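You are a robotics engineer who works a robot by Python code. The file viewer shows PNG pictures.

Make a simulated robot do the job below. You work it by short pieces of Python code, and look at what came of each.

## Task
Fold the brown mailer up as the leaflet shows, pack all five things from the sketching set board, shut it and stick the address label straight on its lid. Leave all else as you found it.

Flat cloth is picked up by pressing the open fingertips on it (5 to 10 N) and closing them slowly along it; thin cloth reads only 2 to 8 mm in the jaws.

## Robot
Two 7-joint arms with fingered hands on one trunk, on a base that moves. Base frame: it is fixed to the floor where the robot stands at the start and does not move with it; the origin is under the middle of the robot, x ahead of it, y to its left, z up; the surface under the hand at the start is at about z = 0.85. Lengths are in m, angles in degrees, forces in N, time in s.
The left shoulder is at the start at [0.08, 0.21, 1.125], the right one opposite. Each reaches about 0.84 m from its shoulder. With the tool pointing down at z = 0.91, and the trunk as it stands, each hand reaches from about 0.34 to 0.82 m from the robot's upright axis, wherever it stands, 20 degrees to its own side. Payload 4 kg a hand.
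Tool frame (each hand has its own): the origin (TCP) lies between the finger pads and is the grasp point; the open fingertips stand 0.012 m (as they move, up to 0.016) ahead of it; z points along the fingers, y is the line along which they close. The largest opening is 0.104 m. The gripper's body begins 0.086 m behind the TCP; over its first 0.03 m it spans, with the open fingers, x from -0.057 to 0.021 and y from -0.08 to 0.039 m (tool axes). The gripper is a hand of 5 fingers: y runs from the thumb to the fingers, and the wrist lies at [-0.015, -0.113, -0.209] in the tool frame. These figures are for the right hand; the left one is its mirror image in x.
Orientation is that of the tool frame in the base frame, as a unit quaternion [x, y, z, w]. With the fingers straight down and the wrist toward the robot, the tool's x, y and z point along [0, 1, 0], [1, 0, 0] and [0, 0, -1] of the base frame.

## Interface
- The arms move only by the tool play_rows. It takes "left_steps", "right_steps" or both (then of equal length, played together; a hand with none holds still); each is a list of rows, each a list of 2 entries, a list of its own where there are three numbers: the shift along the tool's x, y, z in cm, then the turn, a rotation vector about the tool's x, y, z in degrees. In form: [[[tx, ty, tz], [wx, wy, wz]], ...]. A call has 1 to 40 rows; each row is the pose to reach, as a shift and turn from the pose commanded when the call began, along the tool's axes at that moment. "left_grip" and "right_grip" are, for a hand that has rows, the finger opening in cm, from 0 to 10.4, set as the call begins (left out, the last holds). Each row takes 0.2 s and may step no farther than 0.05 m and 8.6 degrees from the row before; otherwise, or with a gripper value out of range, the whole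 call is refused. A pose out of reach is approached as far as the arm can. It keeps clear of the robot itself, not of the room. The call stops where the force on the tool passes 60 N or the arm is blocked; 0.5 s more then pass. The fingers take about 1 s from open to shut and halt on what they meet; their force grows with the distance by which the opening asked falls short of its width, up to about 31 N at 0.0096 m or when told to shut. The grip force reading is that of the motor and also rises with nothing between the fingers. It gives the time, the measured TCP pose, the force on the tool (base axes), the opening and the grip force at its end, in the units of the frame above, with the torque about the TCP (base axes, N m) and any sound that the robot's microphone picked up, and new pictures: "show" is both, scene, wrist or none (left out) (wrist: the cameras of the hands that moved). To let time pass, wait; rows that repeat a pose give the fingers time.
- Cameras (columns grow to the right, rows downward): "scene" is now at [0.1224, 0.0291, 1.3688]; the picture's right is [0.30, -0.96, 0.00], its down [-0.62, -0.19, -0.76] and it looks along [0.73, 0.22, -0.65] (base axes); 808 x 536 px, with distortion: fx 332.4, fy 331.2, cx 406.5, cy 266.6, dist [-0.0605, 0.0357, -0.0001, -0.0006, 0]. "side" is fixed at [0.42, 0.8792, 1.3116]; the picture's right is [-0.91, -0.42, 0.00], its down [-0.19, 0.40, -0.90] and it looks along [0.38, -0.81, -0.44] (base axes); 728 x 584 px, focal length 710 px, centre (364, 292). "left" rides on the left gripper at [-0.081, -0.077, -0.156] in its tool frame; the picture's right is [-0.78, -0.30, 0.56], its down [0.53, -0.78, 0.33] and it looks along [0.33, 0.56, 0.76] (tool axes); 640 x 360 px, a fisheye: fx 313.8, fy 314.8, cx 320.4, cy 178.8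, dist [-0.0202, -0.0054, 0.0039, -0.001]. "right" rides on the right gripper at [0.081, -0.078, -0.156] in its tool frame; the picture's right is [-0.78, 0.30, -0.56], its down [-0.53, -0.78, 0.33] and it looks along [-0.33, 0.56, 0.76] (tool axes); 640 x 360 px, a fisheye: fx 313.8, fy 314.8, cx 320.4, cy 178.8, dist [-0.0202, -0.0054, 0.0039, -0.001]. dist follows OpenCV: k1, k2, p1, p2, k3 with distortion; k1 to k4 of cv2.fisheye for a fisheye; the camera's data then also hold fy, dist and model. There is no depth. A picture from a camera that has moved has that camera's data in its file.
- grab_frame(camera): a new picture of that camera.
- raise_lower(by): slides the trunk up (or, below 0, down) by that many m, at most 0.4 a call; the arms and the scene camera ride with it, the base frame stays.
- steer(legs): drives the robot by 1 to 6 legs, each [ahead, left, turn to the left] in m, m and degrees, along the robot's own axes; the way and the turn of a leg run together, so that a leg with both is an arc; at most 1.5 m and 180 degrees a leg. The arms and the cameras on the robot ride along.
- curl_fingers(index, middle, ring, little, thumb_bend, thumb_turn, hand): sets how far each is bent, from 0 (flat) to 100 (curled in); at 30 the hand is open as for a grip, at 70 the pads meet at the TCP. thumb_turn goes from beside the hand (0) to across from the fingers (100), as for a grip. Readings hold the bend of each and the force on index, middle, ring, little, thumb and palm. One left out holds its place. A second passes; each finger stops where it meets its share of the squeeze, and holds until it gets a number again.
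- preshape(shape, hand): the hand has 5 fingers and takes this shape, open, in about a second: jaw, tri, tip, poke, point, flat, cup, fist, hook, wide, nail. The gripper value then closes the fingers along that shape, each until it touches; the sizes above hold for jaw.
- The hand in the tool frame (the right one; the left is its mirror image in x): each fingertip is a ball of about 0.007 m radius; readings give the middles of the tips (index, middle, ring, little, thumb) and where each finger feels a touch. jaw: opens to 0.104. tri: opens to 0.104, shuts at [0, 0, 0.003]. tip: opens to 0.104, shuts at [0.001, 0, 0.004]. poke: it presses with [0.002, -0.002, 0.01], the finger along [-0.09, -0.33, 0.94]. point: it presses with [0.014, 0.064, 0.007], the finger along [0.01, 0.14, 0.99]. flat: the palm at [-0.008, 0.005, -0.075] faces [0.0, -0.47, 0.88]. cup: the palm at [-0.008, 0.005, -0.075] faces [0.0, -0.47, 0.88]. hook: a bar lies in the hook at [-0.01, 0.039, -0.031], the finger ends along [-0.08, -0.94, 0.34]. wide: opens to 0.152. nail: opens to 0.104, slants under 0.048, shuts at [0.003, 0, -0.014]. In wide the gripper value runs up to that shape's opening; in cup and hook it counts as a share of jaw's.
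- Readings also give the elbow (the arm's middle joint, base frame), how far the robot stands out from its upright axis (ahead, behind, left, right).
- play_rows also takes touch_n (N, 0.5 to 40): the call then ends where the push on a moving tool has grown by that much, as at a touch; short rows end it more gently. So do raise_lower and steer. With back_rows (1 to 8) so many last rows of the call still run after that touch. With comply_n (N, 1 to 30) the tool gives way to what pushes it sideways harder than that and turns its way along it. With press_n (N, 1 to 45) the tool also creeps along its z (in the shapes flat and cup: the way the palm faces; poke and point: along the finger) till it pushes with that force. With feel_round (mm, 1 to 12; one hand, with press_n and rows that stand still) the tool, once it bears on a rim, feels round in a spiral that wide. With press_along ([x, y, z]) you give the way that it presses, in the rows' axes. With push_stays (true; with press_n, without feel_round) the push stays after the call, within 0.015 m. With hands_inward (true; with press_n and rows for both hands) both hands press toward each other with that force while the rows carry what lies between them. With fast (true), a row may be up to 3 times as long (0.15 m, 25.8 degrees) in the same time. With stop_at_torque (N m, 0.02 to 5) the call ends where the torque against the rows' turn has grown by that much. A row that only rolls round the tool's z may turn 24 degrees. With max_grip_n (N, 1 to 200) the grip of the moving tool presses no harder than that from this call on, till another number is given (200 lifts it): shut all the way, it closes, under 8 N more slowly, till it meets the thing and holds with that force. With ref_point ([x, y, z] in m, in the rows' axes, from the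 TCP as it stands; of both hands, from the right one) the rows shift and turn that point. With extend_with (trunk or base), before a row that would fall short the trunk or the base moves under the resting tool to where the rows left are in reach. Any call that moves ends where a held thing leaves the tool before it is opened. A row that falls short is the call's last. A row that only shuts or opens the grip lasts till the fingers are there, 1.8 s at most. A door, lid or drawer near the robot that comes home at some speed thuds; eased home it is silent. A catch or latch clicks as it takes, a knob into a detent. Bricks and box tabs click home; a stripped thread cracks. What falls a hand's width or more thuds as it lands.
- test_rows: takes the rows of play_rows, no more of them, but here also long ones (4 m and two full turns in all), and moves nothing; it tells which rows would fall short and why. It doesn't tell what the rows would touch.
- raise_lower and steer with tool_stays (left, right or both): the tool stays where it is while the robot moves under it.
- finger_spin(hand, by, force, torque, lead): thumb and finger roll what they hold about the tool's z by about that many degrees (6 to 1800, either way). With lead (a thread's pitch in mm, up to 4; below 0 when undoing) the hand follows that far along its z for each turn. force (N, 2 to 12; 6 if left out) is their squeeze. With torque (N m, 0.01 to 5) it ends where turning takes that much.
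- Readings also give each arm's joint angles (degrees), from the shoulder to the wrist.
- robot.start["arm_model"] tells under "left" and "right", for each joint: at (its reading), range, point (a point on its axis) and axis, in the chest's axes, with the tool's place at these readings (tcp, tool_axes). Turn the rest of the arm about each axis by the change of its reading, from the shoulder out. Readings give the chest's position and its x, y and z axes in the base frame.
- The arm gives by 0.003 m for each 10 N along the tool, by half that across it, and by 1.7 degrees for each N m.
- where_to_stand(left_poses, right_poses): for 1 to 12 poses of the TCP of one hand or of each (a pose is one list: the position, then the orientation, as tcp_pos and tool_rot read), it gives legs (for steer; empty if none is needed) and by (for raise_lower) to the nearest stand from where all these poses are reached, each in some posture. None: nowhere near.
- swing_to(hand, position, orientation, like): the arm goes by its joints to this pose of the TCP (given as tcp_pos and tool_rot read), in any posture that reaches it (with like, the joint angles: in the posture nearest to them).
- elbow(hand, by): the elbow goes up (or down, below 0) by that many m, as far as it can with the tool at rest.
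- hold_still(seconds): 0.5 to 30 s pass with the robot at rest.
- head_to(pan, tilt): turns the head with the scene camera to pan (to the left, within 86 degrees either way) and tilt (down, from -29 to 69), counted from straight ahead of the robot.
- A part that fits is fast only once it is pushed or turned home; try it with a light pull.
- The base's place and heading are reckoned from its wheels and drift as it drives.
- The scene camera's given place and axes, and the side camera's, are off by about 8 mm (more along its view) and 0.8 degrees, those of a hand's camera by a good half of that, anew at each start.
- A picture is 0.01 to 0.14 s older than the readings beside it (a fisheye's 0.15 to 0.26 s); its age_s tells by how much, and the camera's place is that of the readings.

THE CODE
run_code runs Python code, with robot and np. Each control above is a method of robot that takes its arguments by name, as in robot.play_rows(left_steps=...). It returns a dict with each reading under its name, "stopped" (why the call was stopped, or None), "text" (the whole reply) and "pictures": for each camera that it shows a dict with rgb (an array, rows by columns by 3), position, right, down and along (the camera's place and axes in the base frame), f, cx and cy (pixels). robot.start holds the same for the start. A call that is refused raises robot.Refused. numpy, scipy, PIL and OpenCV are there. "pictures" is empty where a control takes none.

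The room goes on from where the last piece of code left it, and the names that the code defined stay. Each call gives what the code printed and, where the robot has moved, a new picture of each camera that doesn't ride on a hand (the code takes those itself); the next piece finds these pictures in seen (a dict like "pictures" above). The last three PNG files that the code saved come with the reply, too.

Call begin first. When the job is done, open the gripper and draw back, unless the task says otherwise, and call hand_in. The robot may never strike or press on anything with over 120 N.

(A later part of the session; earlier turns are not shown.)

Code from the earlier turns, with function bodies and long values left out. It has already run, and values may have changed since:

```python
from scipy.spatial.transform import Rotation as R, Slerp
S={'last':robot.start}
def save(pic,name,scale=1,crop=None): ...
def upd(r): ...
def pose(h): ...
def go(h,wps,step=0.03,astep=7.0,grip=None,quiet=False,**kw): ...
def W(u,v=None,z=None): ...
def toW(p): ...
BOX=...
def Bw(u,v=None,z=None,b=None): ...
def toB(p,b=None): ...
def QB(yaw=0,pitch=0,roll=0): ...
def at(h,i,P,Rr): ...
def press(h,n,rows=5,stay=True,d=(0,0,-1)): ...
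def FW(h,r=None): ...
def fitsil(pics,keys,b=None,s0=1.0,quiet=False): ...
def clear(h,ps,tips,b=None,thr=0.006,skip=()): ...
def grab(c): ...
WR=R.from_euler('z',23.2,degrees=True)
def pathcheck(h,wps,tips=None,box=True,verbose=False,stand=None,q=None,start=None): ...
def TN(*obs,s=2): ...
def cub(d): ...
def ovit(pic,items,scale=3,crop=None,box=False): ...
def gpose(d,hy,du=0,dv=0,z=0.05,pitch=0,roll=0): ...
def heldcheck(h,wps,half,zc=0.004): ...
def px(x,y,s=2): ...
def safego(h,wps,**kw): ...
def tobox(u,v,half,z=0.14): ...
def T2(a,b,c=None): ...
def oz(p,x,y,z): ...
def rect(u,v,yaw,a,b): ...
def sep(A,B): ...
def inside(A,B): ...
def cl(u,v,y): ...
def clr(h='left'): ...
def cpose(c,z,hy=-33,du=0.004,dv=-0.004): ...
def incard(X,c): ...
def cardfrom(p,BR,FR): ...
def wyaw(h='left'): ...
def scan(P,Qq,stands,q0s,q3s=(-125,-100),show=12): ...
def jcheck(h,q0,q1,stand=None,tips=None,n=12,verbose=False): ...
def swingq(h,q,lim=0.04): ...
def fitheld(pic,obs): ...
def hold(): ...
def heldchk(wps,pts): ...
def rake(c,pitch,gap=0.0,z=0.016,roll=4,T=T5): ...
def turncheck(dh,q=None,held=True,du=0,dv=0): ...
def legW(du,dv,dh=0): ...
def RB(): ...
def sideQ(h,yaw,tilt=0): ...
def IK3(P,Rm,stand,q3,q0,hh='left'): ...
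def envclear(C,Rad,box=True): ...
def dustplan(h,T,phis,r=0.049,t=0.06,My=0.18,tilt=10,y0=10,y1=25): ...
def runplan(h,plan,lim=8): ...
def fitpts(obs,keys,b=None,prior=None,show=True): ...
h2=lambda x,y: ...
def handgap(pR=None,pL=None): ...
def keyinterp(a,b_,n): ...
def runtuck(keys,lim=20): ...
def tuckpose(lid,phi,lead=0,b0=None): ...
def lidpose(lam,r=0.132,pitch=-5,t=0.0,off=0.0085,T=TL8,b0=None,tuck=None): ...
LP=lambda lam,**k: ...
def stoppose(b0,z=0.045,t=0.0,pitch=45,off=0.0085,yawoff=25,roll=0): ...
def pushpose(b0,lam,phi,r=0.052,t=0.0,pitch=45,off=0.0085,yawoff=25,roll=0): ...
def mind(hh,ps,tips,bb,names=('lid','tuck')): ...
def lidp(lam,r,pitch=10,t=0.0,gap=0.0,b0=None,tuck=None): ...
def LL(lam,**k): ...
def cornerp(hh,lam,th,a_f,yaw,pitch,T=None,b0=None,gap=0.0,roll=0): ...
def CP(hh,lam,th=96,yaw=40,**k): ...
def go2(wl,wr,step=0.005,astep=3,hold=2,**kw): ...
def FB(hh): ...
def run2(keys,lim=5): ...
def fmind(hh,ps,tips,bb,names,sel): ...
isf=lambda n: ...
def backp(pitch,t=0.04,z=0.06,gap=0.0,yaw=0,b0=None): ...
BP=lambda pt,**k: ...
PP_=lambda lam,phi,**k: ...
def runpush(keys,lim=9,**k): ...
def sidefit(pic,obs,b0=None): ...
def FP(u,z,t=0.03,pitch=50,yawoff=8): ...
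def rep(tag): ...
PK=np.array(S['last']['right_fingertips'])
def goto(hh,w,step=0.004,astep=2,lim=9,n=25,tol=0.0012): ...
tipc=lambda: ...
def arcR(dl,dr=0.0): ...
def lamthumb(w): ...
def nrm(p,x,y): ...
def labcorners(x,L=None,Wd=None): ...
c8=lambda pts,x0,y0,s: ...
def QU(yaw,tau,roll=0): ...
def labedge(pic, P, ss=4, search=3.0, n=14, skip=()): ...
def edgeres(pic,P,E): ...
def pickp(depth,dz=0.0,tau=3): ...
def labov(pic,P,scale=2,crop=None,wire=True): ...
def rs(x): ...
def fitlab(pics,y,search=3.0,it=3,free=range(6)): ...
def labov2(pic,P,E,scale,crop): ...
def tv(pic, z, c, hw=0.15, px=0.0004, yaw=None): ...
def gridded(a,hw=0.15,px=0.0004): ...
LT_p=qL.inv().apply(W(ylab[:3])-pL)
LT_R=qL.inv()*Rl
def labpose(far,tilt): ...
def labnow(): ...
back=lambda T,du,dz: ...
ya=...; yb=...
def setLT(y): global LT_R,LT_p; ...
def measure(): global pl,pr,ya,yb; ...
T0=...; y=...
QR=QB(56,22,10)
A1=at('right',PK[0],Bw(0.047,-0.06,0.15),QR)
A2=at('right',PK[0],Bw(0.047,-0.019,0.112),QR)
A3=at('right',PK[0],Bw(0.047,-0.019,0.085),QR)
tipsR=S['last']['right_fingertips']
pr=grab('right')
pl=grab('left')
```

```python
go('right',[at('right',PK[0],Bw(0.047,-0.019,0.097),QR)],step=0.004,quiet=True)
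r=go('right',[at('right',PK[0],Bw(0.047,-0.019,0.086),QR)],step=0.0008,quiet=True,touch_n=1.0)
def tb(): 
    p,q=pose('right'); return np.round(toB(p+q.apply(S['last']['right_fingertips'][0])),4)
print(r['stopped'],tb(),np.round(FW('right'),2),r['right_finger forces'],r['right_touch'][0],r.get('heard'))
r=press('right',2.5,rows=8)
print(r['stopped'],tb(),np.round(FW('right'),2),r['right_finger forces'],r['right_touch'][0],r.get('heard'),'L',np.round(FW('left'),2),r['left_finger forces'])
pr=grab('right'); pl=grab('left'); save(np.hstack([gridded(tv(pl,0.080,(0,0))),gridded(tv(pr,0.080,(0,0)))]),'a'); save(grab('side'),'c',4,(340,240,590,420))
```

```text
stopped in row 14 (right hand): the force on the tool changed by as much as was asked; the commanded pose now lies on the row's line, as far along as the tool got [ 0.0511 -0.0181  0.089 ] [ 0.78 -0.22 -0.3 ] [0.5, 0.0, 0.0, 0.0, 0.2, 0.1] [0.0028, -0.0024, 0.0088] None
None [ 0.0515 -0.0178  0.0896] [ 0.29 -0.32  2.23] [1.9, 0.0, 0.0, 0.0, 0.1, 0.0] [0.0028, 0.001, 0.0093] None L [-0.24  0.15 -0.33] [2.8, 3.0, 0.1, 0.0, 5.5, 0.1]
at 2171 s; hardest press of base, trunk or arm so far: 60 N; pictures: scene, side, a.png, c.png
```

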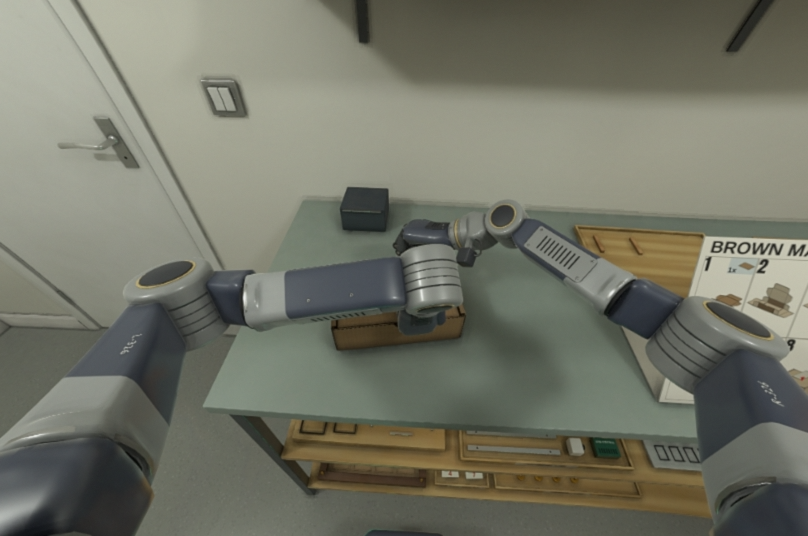

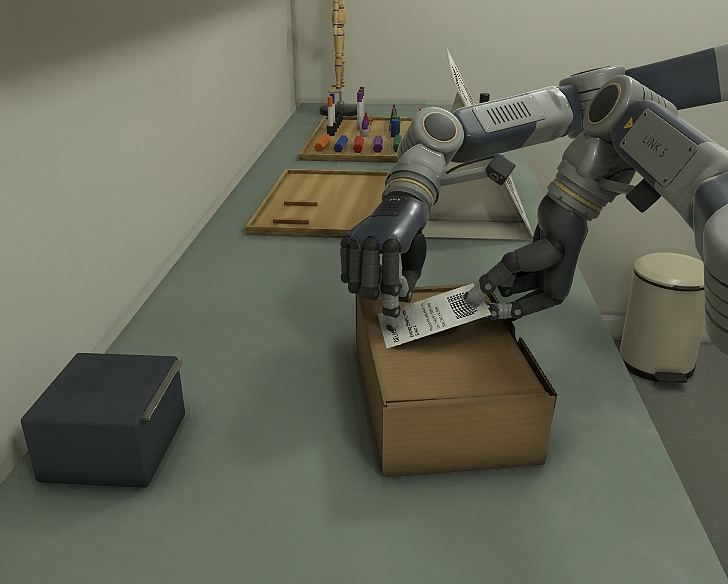

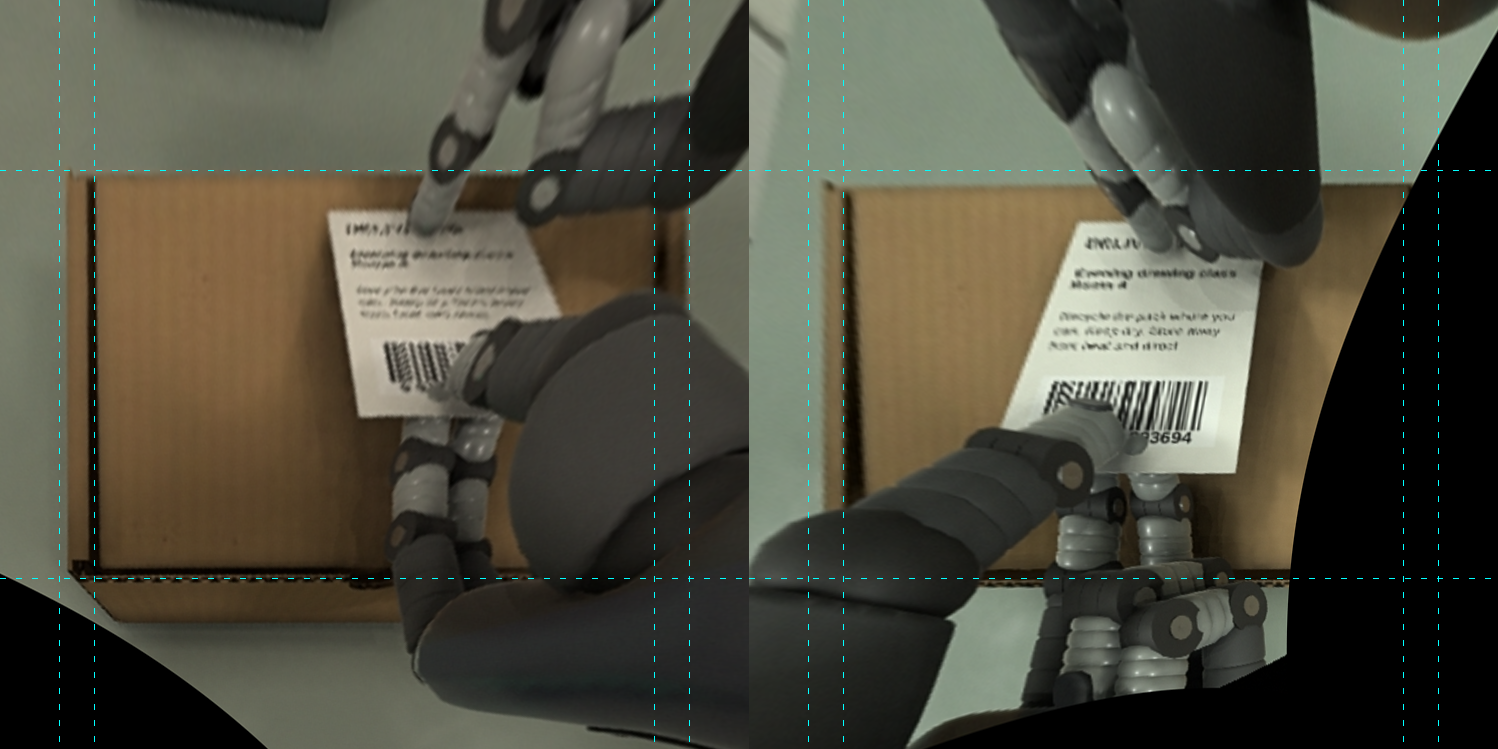

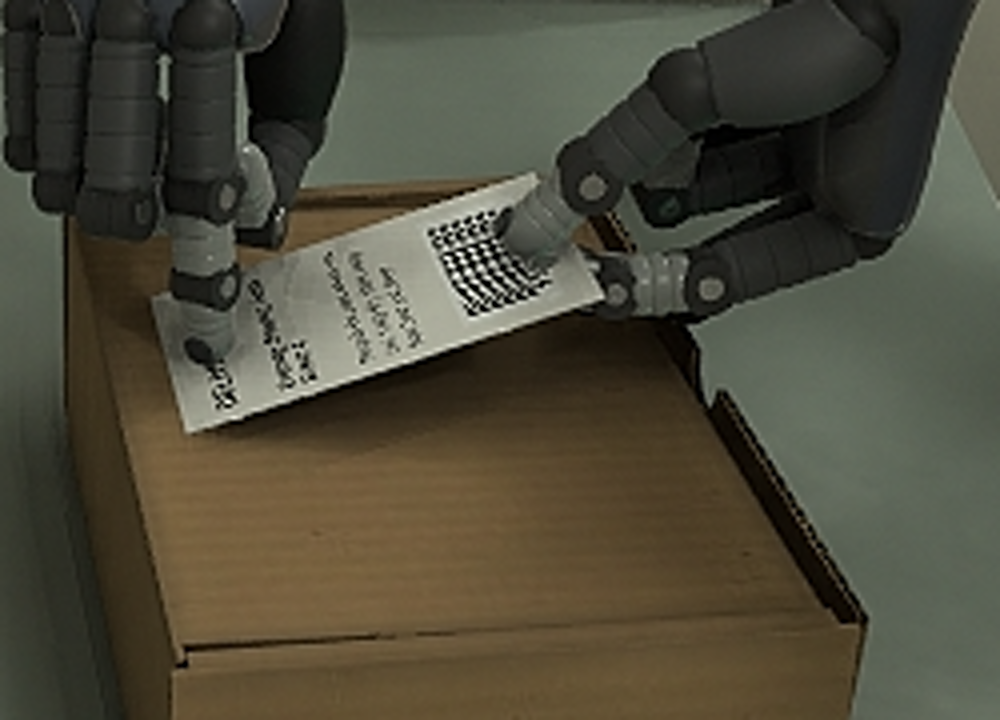

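```python
r=upd(robot.curl_fingers(thumb_bend=58,hand='left'))
print(r['stopped'],r['left_bend'],r['left_finger forces'],r['left_fingertips'],np.round(FW('right'),2),tb(),r.get('heard'))
TL=pose('left')
for du in (0,-0.01,-0.02,-0.03,-0.04): print(du,clear('left',back(TL,du,0),r['left_fingertips'],thr=0.02))
pathcheck('left',[back(TL,-0.025,0)],box=False)
pr=grab('right'); pl=grab('left'); save(np.hstack([gridded(tv(pl,0.080,(0,0))),gridded(tv(pr,0.080,(0,0)))]),'a'); save(grab('side'),'c',4,(340,240,590,420))
```

```text
None [70.0, 71.0, 100.0, 100.0, 59.0, 100.0] [0.0, 0.4, 0.0, 0.0, 0.0, 0.0] [[-0.0091, 0.0048, 0.004], [0.0097, 0.0056, 0.0031], [0.0254, -0.0037, -0.0649], [0.0356, -0.005, -0.0713], [0.0017, -0.0228, 0.0022]] [1.29 0.45 2.94] [ 0.0465 -0.0216  0.0902] None
0 ['front/middle1:10', 'lid/middle2:15', 'tuck/middle1:15']
-0.01 ['front/middle2:11', 'lid/middle2:15', 'tuck/middle2:15']
-0.02 ['front/middle2:11', 'lid/middle2:15', 'tuck/middle2:15']
-0.03 ['front/middle2:12', 'lid/middle2:17', 'tuck/middle2:17']
-0.04 ['front/middle2:14']
path {} err 0.0 q [12, 73, -86, 99, 44, -97, -87] el [-0.13  0.37  0.26]
at 2173 s; hardest press of base, trunk or arm so far: 60 N; pictures: scene, side, a.png, c.png
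```

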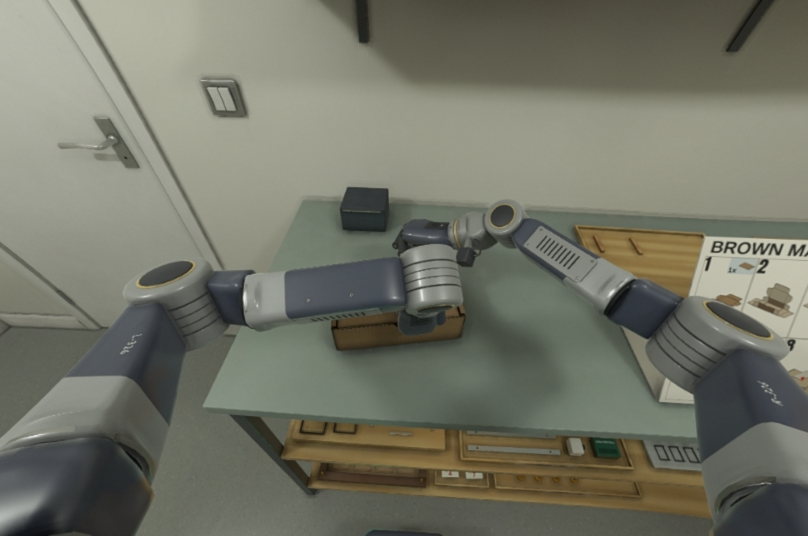

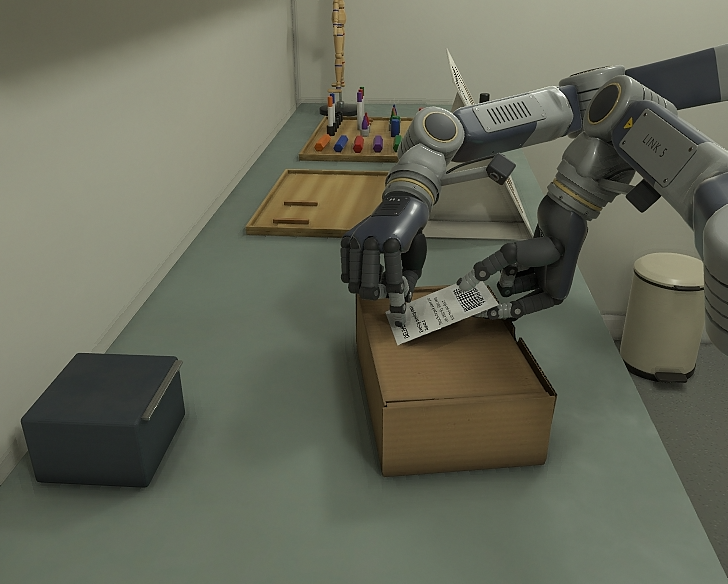

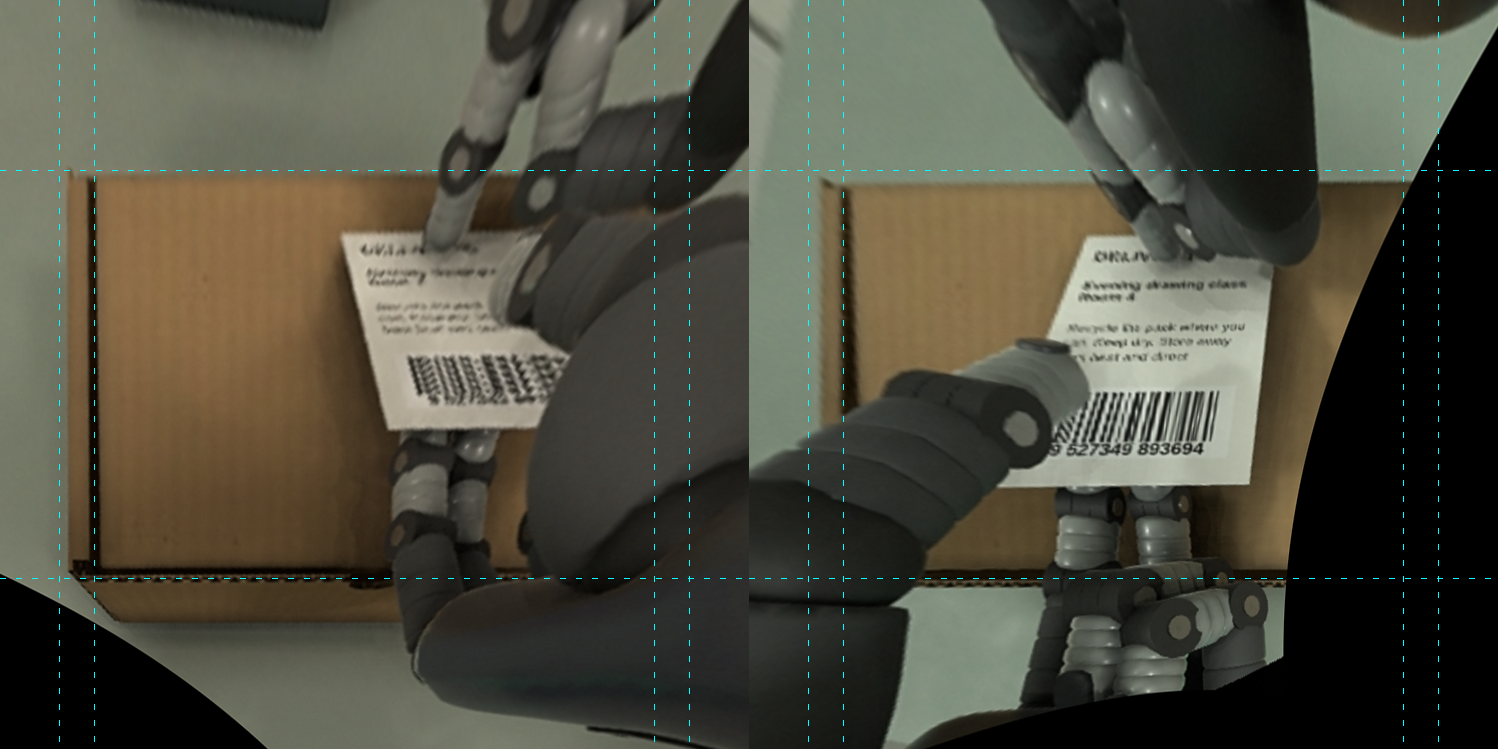

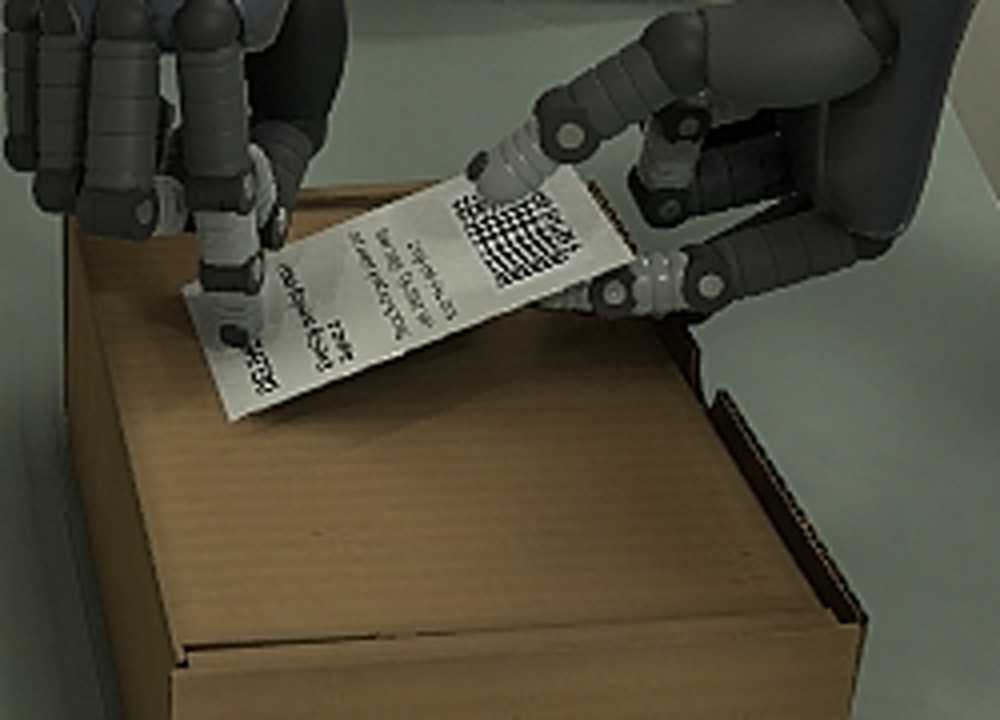

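```python
def gfit(pics,y,search=6): 
    y,_=fitlab(pics,y,search=search,it=4); return y
yg=np.r_[toW(Bw(-0.001,-0.024,0.102)),7.8,21.5,0]
yb=gfit([pr],yg,8); print(np.round([toB(p) for p in labcorners(yb)],4).tolist())
save(labov(pr,labcorners(yb),3,(120,150,400,360),wire=False),'a')
```

```text
lab [ 0.0708  0.0928  0.1013  7.8194 19.4448  0.014 ] n [[14, 12, 3, 9]] med 0.08
[[-0.0527, 0.0125, 0.1187], [-0.0518, -0.063, 0.1186], [0.0552, -0.0617, 0.0809], [0.0543, 0.0138, 0.0809]]
at 2173 s; hardest press of base, trunk or arm so far: 60 N; pictures: a.png
```

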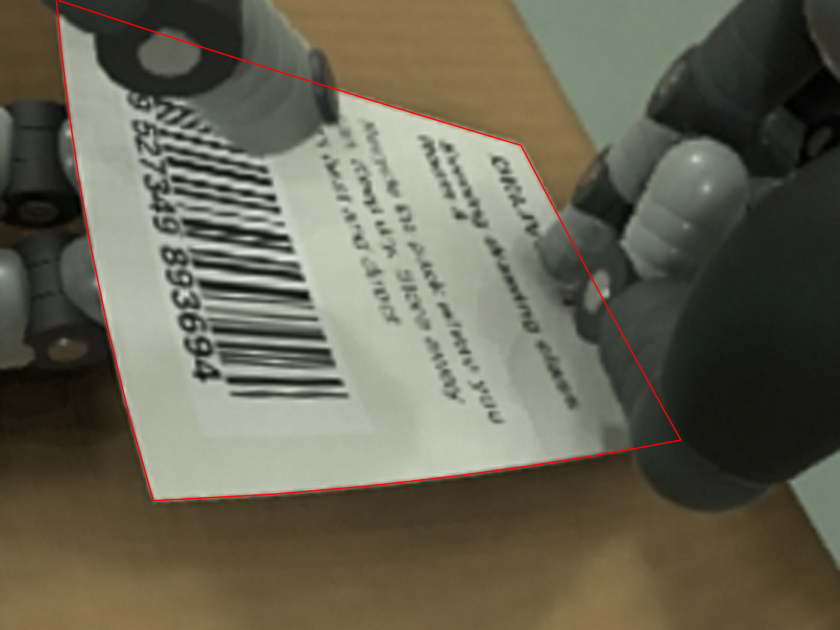

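```python
r=goto('left',back(TL,-0.010,-0.002),step=0.0012); upd(robot.hold_still(seconds=0.5)); r=S['last']
print(r['left_finger forces'],np.round(FW('left'),2),np.round(FW('right'),2),tb(),r.get('heard'))
pr=grab('right'); yb=gfit([pr],yb,8); print(np.round([toB(p) for p in labcorners(yb)],4).tolist())
save(labov(pr,labcorners(yb),3,(120,150,400,360),wire=False),'a'); save(grab('side'),'c',4,(340,240,590,420))
```

```text
[0.1, 0.0, 0.1, 0.0, 0.0, 0.0] [-0.06 -0.47  0.03] [-0.1  -0.27  2.07] [ 0.0492 -0.0199  0.0852] None
lab [ 0.0758  0.0969  0.0889 10.4194 19.7242  1.9295] n [[6, 0, 4, 9]] med 0.14
[[-0.0483, 0.0136, 0.1077], [-0.0449, -0.0618, 0.1053], [0.0618, -0.0557, 0.067], [0.0584, 0.0197, 0.0694]]
at 2176 s; hardest press of base, trunk or arm so far: 60 N; pictures: scene, side, a.png, c.png
```

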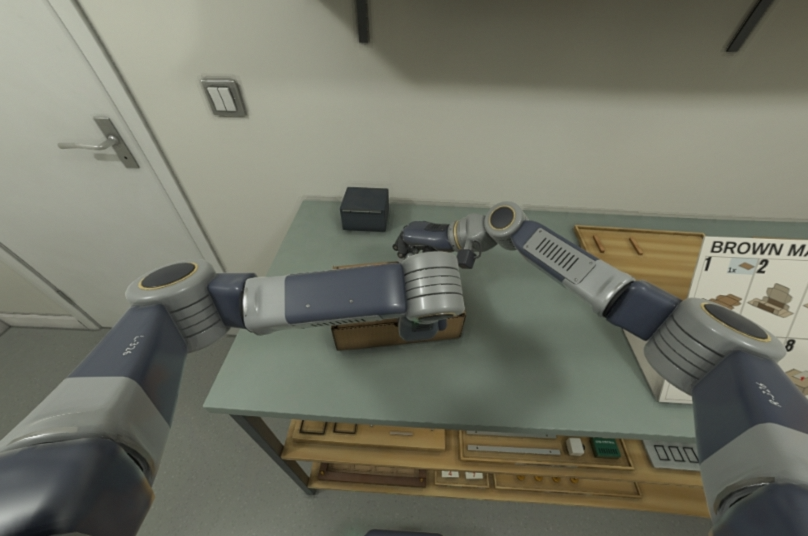

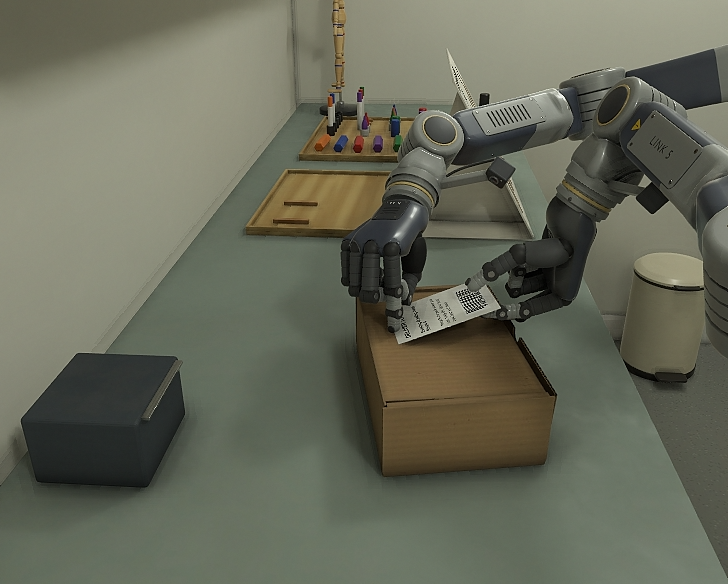

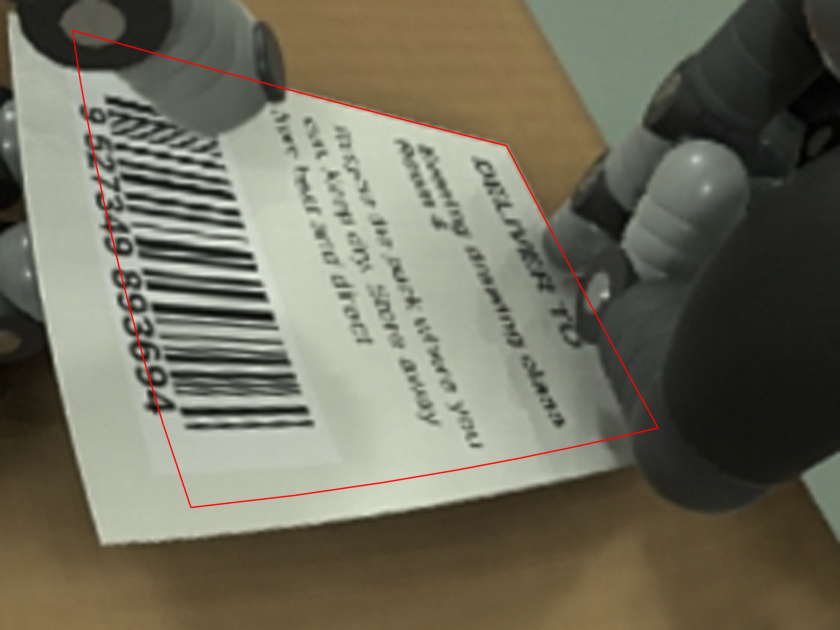

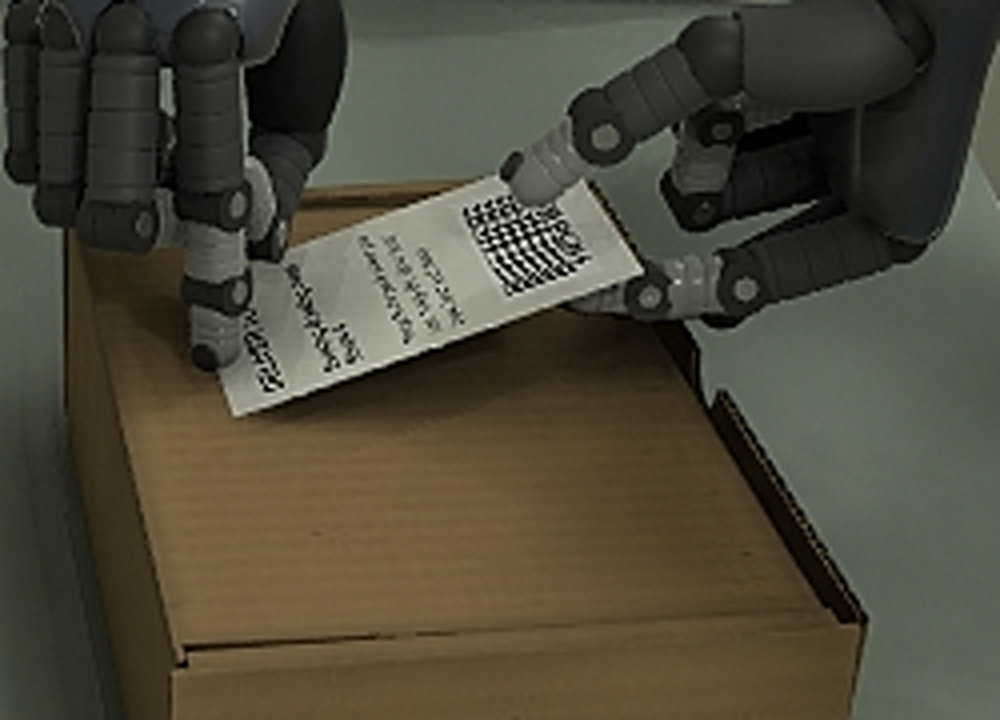

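```python
p,q=pose('right'); r=go('right',[(p+np.array([0,0,0.022]),q)],step=0.003,quiet=True); upd(robot.hold_still(seconds=0.6))
print(r['stopped'],tb(),S['last']['right_fingertips'][0])
pr=grab('right'); pl=grab('left')
yg=np.r_[toW(Bw(-0.008,-0.024,0.100)),7.8,19,0]
yb=gfit([pr],yg,10); print(np.round([toB(p) for p in labcorners(yb)],4).tolist())
ya=gfit([pl],yb+[-0.002,0.003,0.002,0,0,0],5); print(np.round([toB(p) for p in labcorners(ya)],4).tolist())
save(np.hstack([labov(pr,labcorners(yb),3,(120,150,400,360),wire=False),labov(pl,labcorners(ya),3,(220,130,500,340),wire=False)]),'a'); save(grab('side'),'c',4,(340,240,590,420))
pL,qL=pose('left'); print(np.round([toB(pL+qL.apply(t)) for t in S['last']['left_fingertips']],4))
```

```text
None [ 0.0481 -0.0193  0.1071] [0.0026, -0.0005, 0.0016]
lab [ 0.0647  0.0884  0.1004  8.3728 18.6593  0.033 ] n [[14, 14, 14, 8]] med 0.09
[[-0.0599, 0.0084, 0.1171], [-0.0583, -0.0671, 0.117], [0.0492, -0.0648, 0.0807], [0.0476, 0.0107, 0.0808]]
lab [ 0.0669  0.0898  0.0981  8.7234 17.7253  0.2714] n [[9, 2, 14, 14]] med 0.05
[[-0.058, 0.0092, 0.1141], [-0.0561, -0.0663, 0.1137], [0.052, -0.0633, 0.0792], [0.05, 0.0122, 0.0795]]
[[-0.0456 -0.0074  0.104 ]
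 [-0.0482 -0.0255  0.1033]
 [-0.1066 -0.0399  0.1399]
 [-0.1119 -0.05    0.144 ]
 [-0.0359 -0.0177  0.1309]]
at 2178 s; hardest press of base, trunk or arm so far: 60 N; pictures: scene, side, a.png, c.png
```

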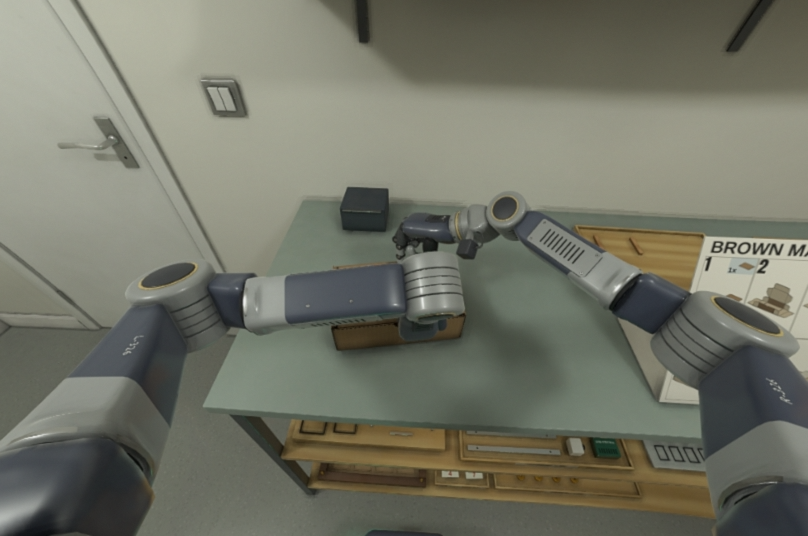

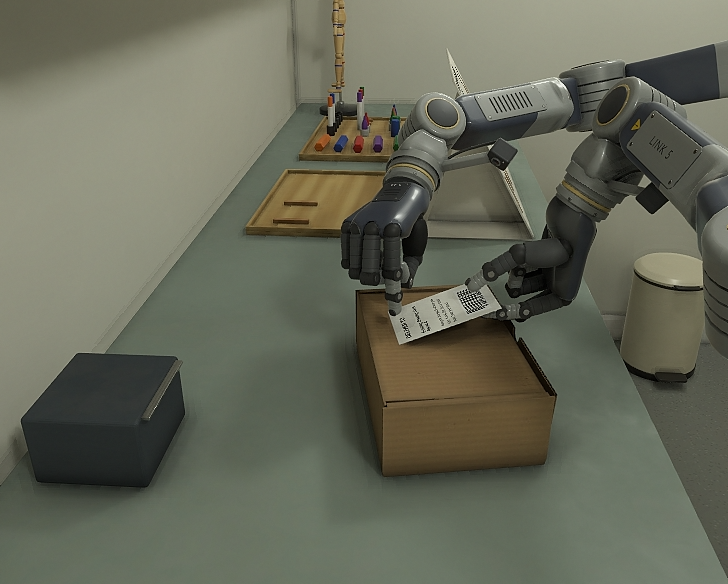

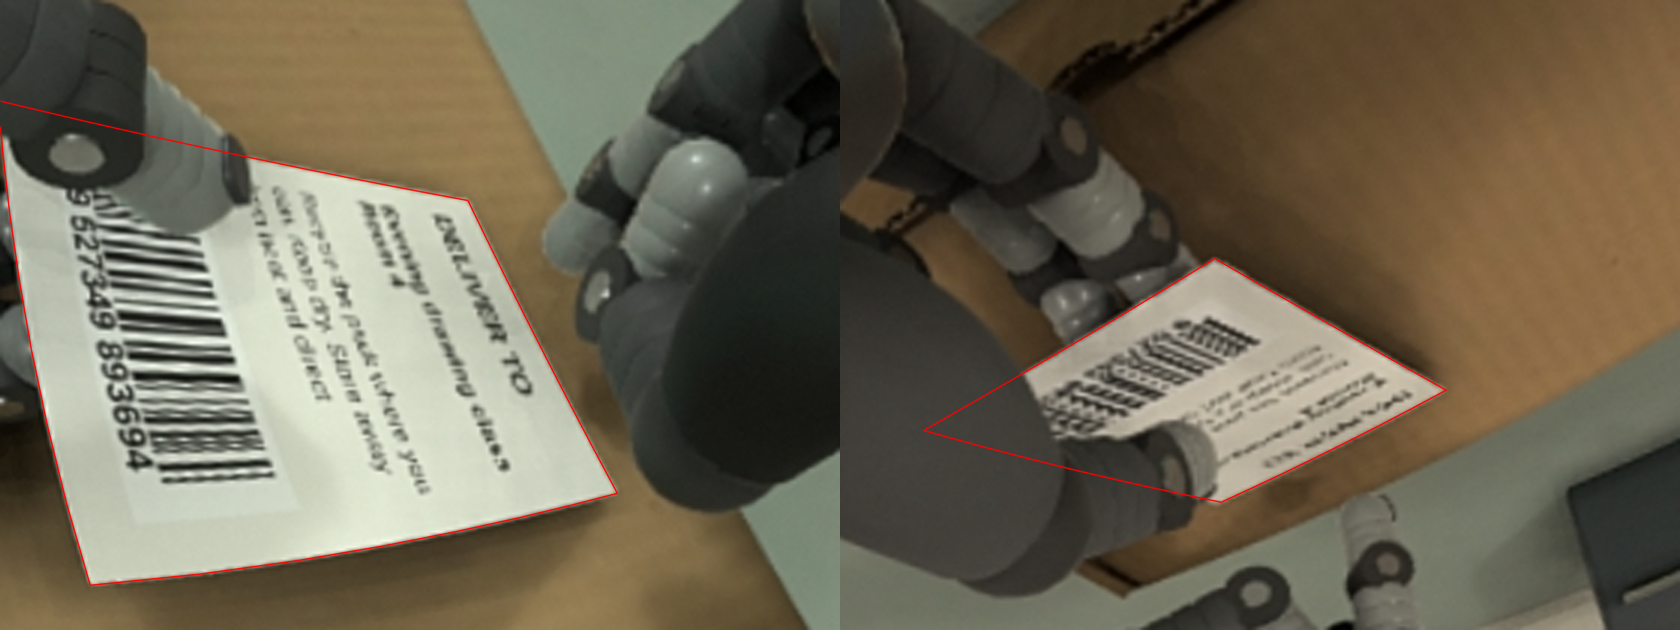

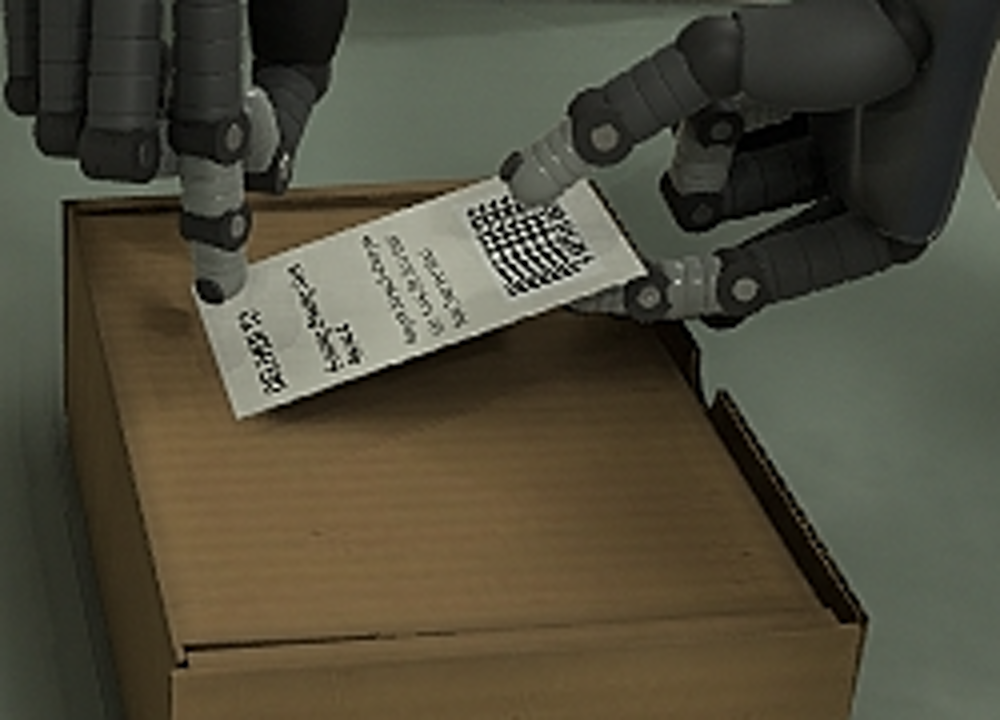

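```python
r=upd(robot.curl_fingers(thumb_bend=65,hand='left')); r=upd(robot.curl_fingers(thumb_bend=72,hand='left')); upd(robot.hold_still(seconds=0.6)); r=S['last']
print(r['stopped'],r['left_bend'],r['left_finger forces'],r['left_fingertips'],r['left_touch'],np.round(FW('left'),2),r.get('heard'))
def meas2(yg,s=8):
    global pl,pr,ya,yb
    pr=grab('right'); pl=grab('left'); yb=gfit([pr],yg,s); ya=gfit([pl],yb,5); y=(ya+yb)/2
    print('corners B',np.round([toB(p) for p in labcorners(y)],4).tolist())
    save(np.hstack([labov(pr,labcorners(yb),3,(100,150,380,360),wire=False),labov(pl,labcorners(ya),3,(220,130,500,340),wire=False)]),'a'); save(grab('side'),'c',4,(340,240,590,420)); return y
y=meas2(yb)
```

```text
None [68.0, 68.0, 100.0, 100.0, 72.0, 100.0] [2.6, 2.3, 0.1, 0.0, 4.8, 0.0] [[-0.01, 0.0076, 0.0059], [0.0089, 0.0083, 0.0046], [0.0254, -0.0037, -0.0649], [0.0356, -0.005, -0.0713], [-0.0009, -0.0036, 0.002]] [[-0.0106, 0.0017, 0.0038], [0.0089, 0.0027, 0.004], None, None, [-0.0015, 0.0019, 0.0025]] [-0.36  0.27 -0.21] None
lab [ 0.0613  0.0903  0.0977 10.3581 19.0283  2.937 ] n [[9, 14, 9, 5]] med 0.27
lab [ 0.0731  0.083   0.0828  5.2653 16.206  -2.4359] n [[9, 1, 14, 14]] med 0.1
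corners B [[-0.0575, 0.0069, 0.1061], [-0.0568, -0.0686, 0.1057], [0.0514, -0.0673, 0.0714], [0.0506, 0.0082, 0.0717]]
at 2181 s; hardest press of base, trunk or arm so far: 60 N; pictures: scene, side, a.png, c.png
```

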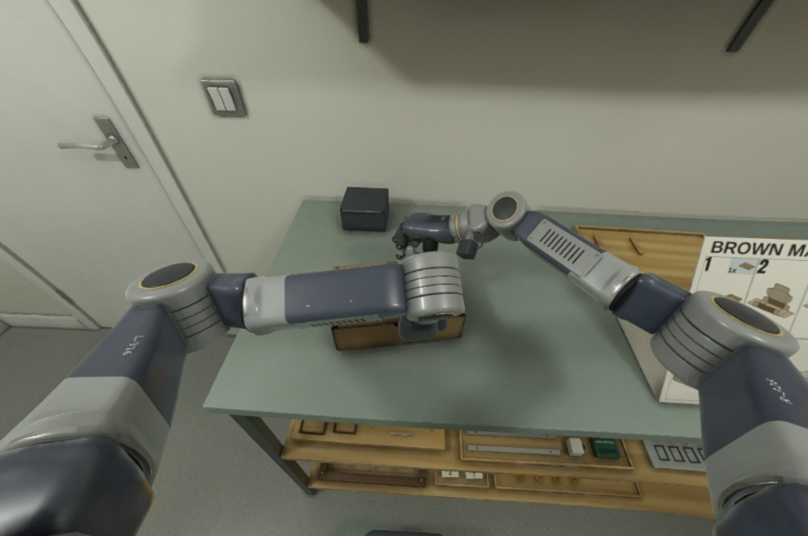

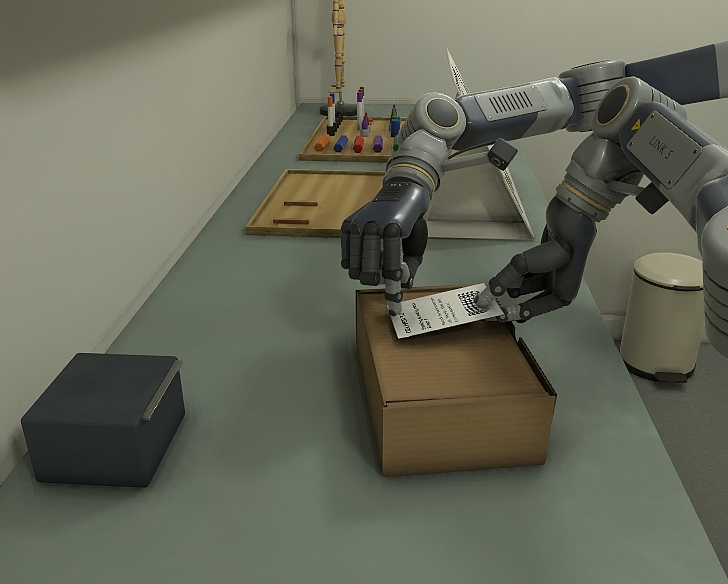

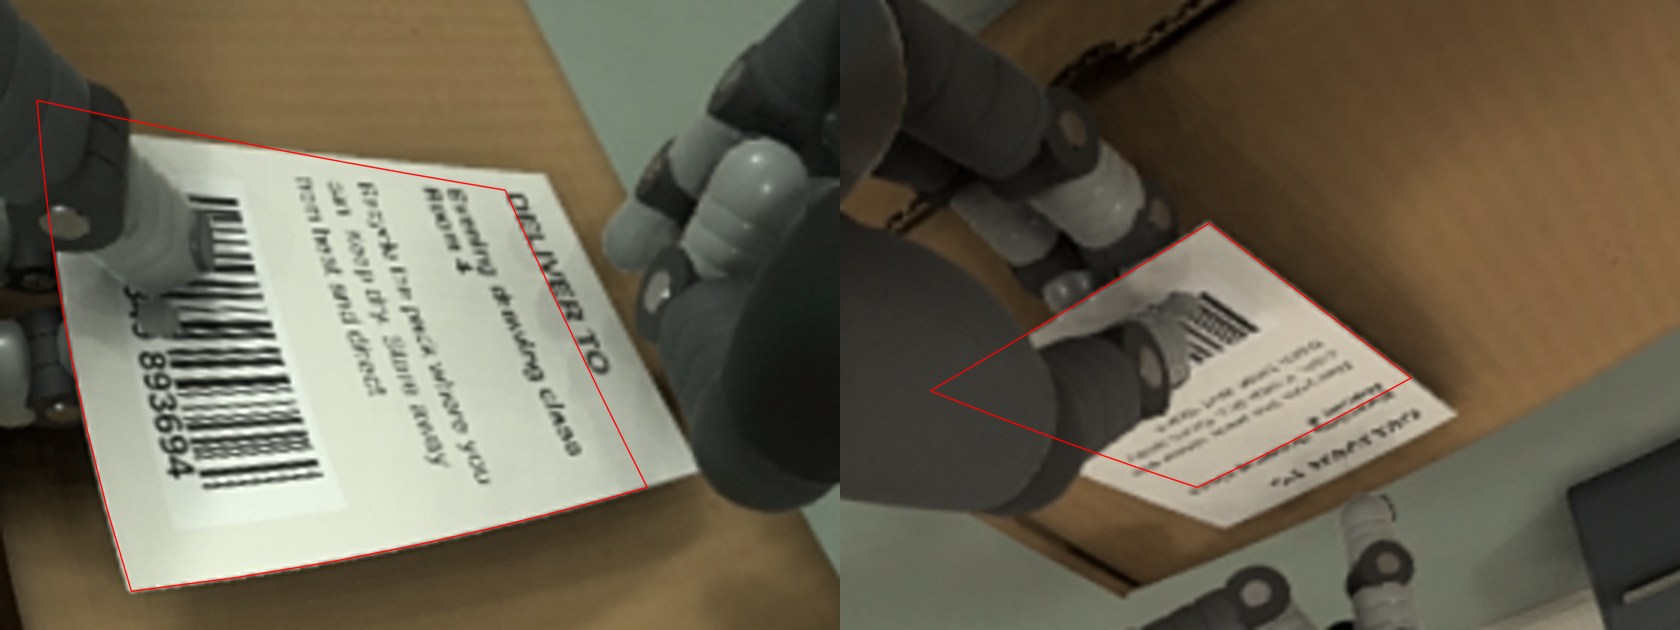

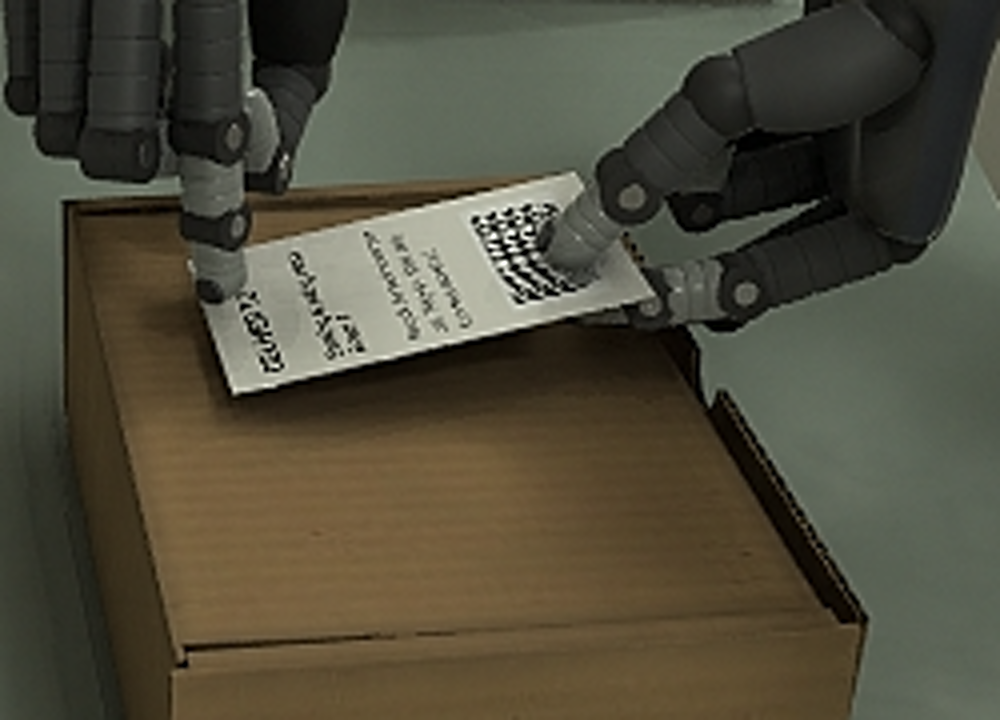

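```python
p,q=pose('right'); go('right',[(p+np.array([0,0,0.012]),q)],step=0.004,quiet=True); upd(robot.hold_still(seconds=0.5))
y=meas2(np.r_[toW(Bw(-0.006,-0.029,0.100)),8.4,11,0],10)
setLT(y); tipsL=S['last']['left_fingertips']
print('tau now',np.round(np.degrees(np.arcsin(-WR.inv().apply(pose('left')[1].apply([0,0,1]))[2])),1))
for tilt in (12,13,14,15):
    T=labpose([0.060,-0.019,0.0805],tilt); print(tilt,np.round(toB(T[0]),4),np.round(np.degrees(np.arcsin(-WR.inv().apply(T[1].apply([0,0,1]))[2])),1),clear('left',T,tipsL,thr=0.03))
```

```text
lab [ 0.064   0.0901  0.1017  8.3118 10.8676 -0.1531] n [[10, 14, 14, 13]] med 0.05
lab [ 0.0635  0.0913  0.1017  8.3186 10.663  -0.41  ] n [[8, 8, 14, 14]] med 0.03
corners B [[-0.0625, 0.0109, 0.1106], [-0.0609, -0.0646, 0.111], [0.0505, -0.0624, 0.0898], [0.0489, 0.0131, 0.0894]]
tau now 24.0
12 [-0.0378 -0.008   0.1025] 25.2 ['front/middle1:2', 'lid/middle2:5', 'tuck/middle2:6']
13 [-0.0374 -0.008   0.1042] 26.2 ['front/middle1:5', 'lid/middle2:7', 'tuck/middle2:9']
14 [-0.037  -0.008   0.1059] 27.2 ['front/middle1:7', 'lid/middle2:9', 'tuck/middle2:11']
15 [-0.0366 -0.008   0.1076] 28.2 ['front/middle1:9', 'lid/middle2:11', 'tuck/middle2:13']
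at 2183 s; hardest press of base, trunk or arm so far: 60 N; pictures: scene, side, a.png, c.png
```

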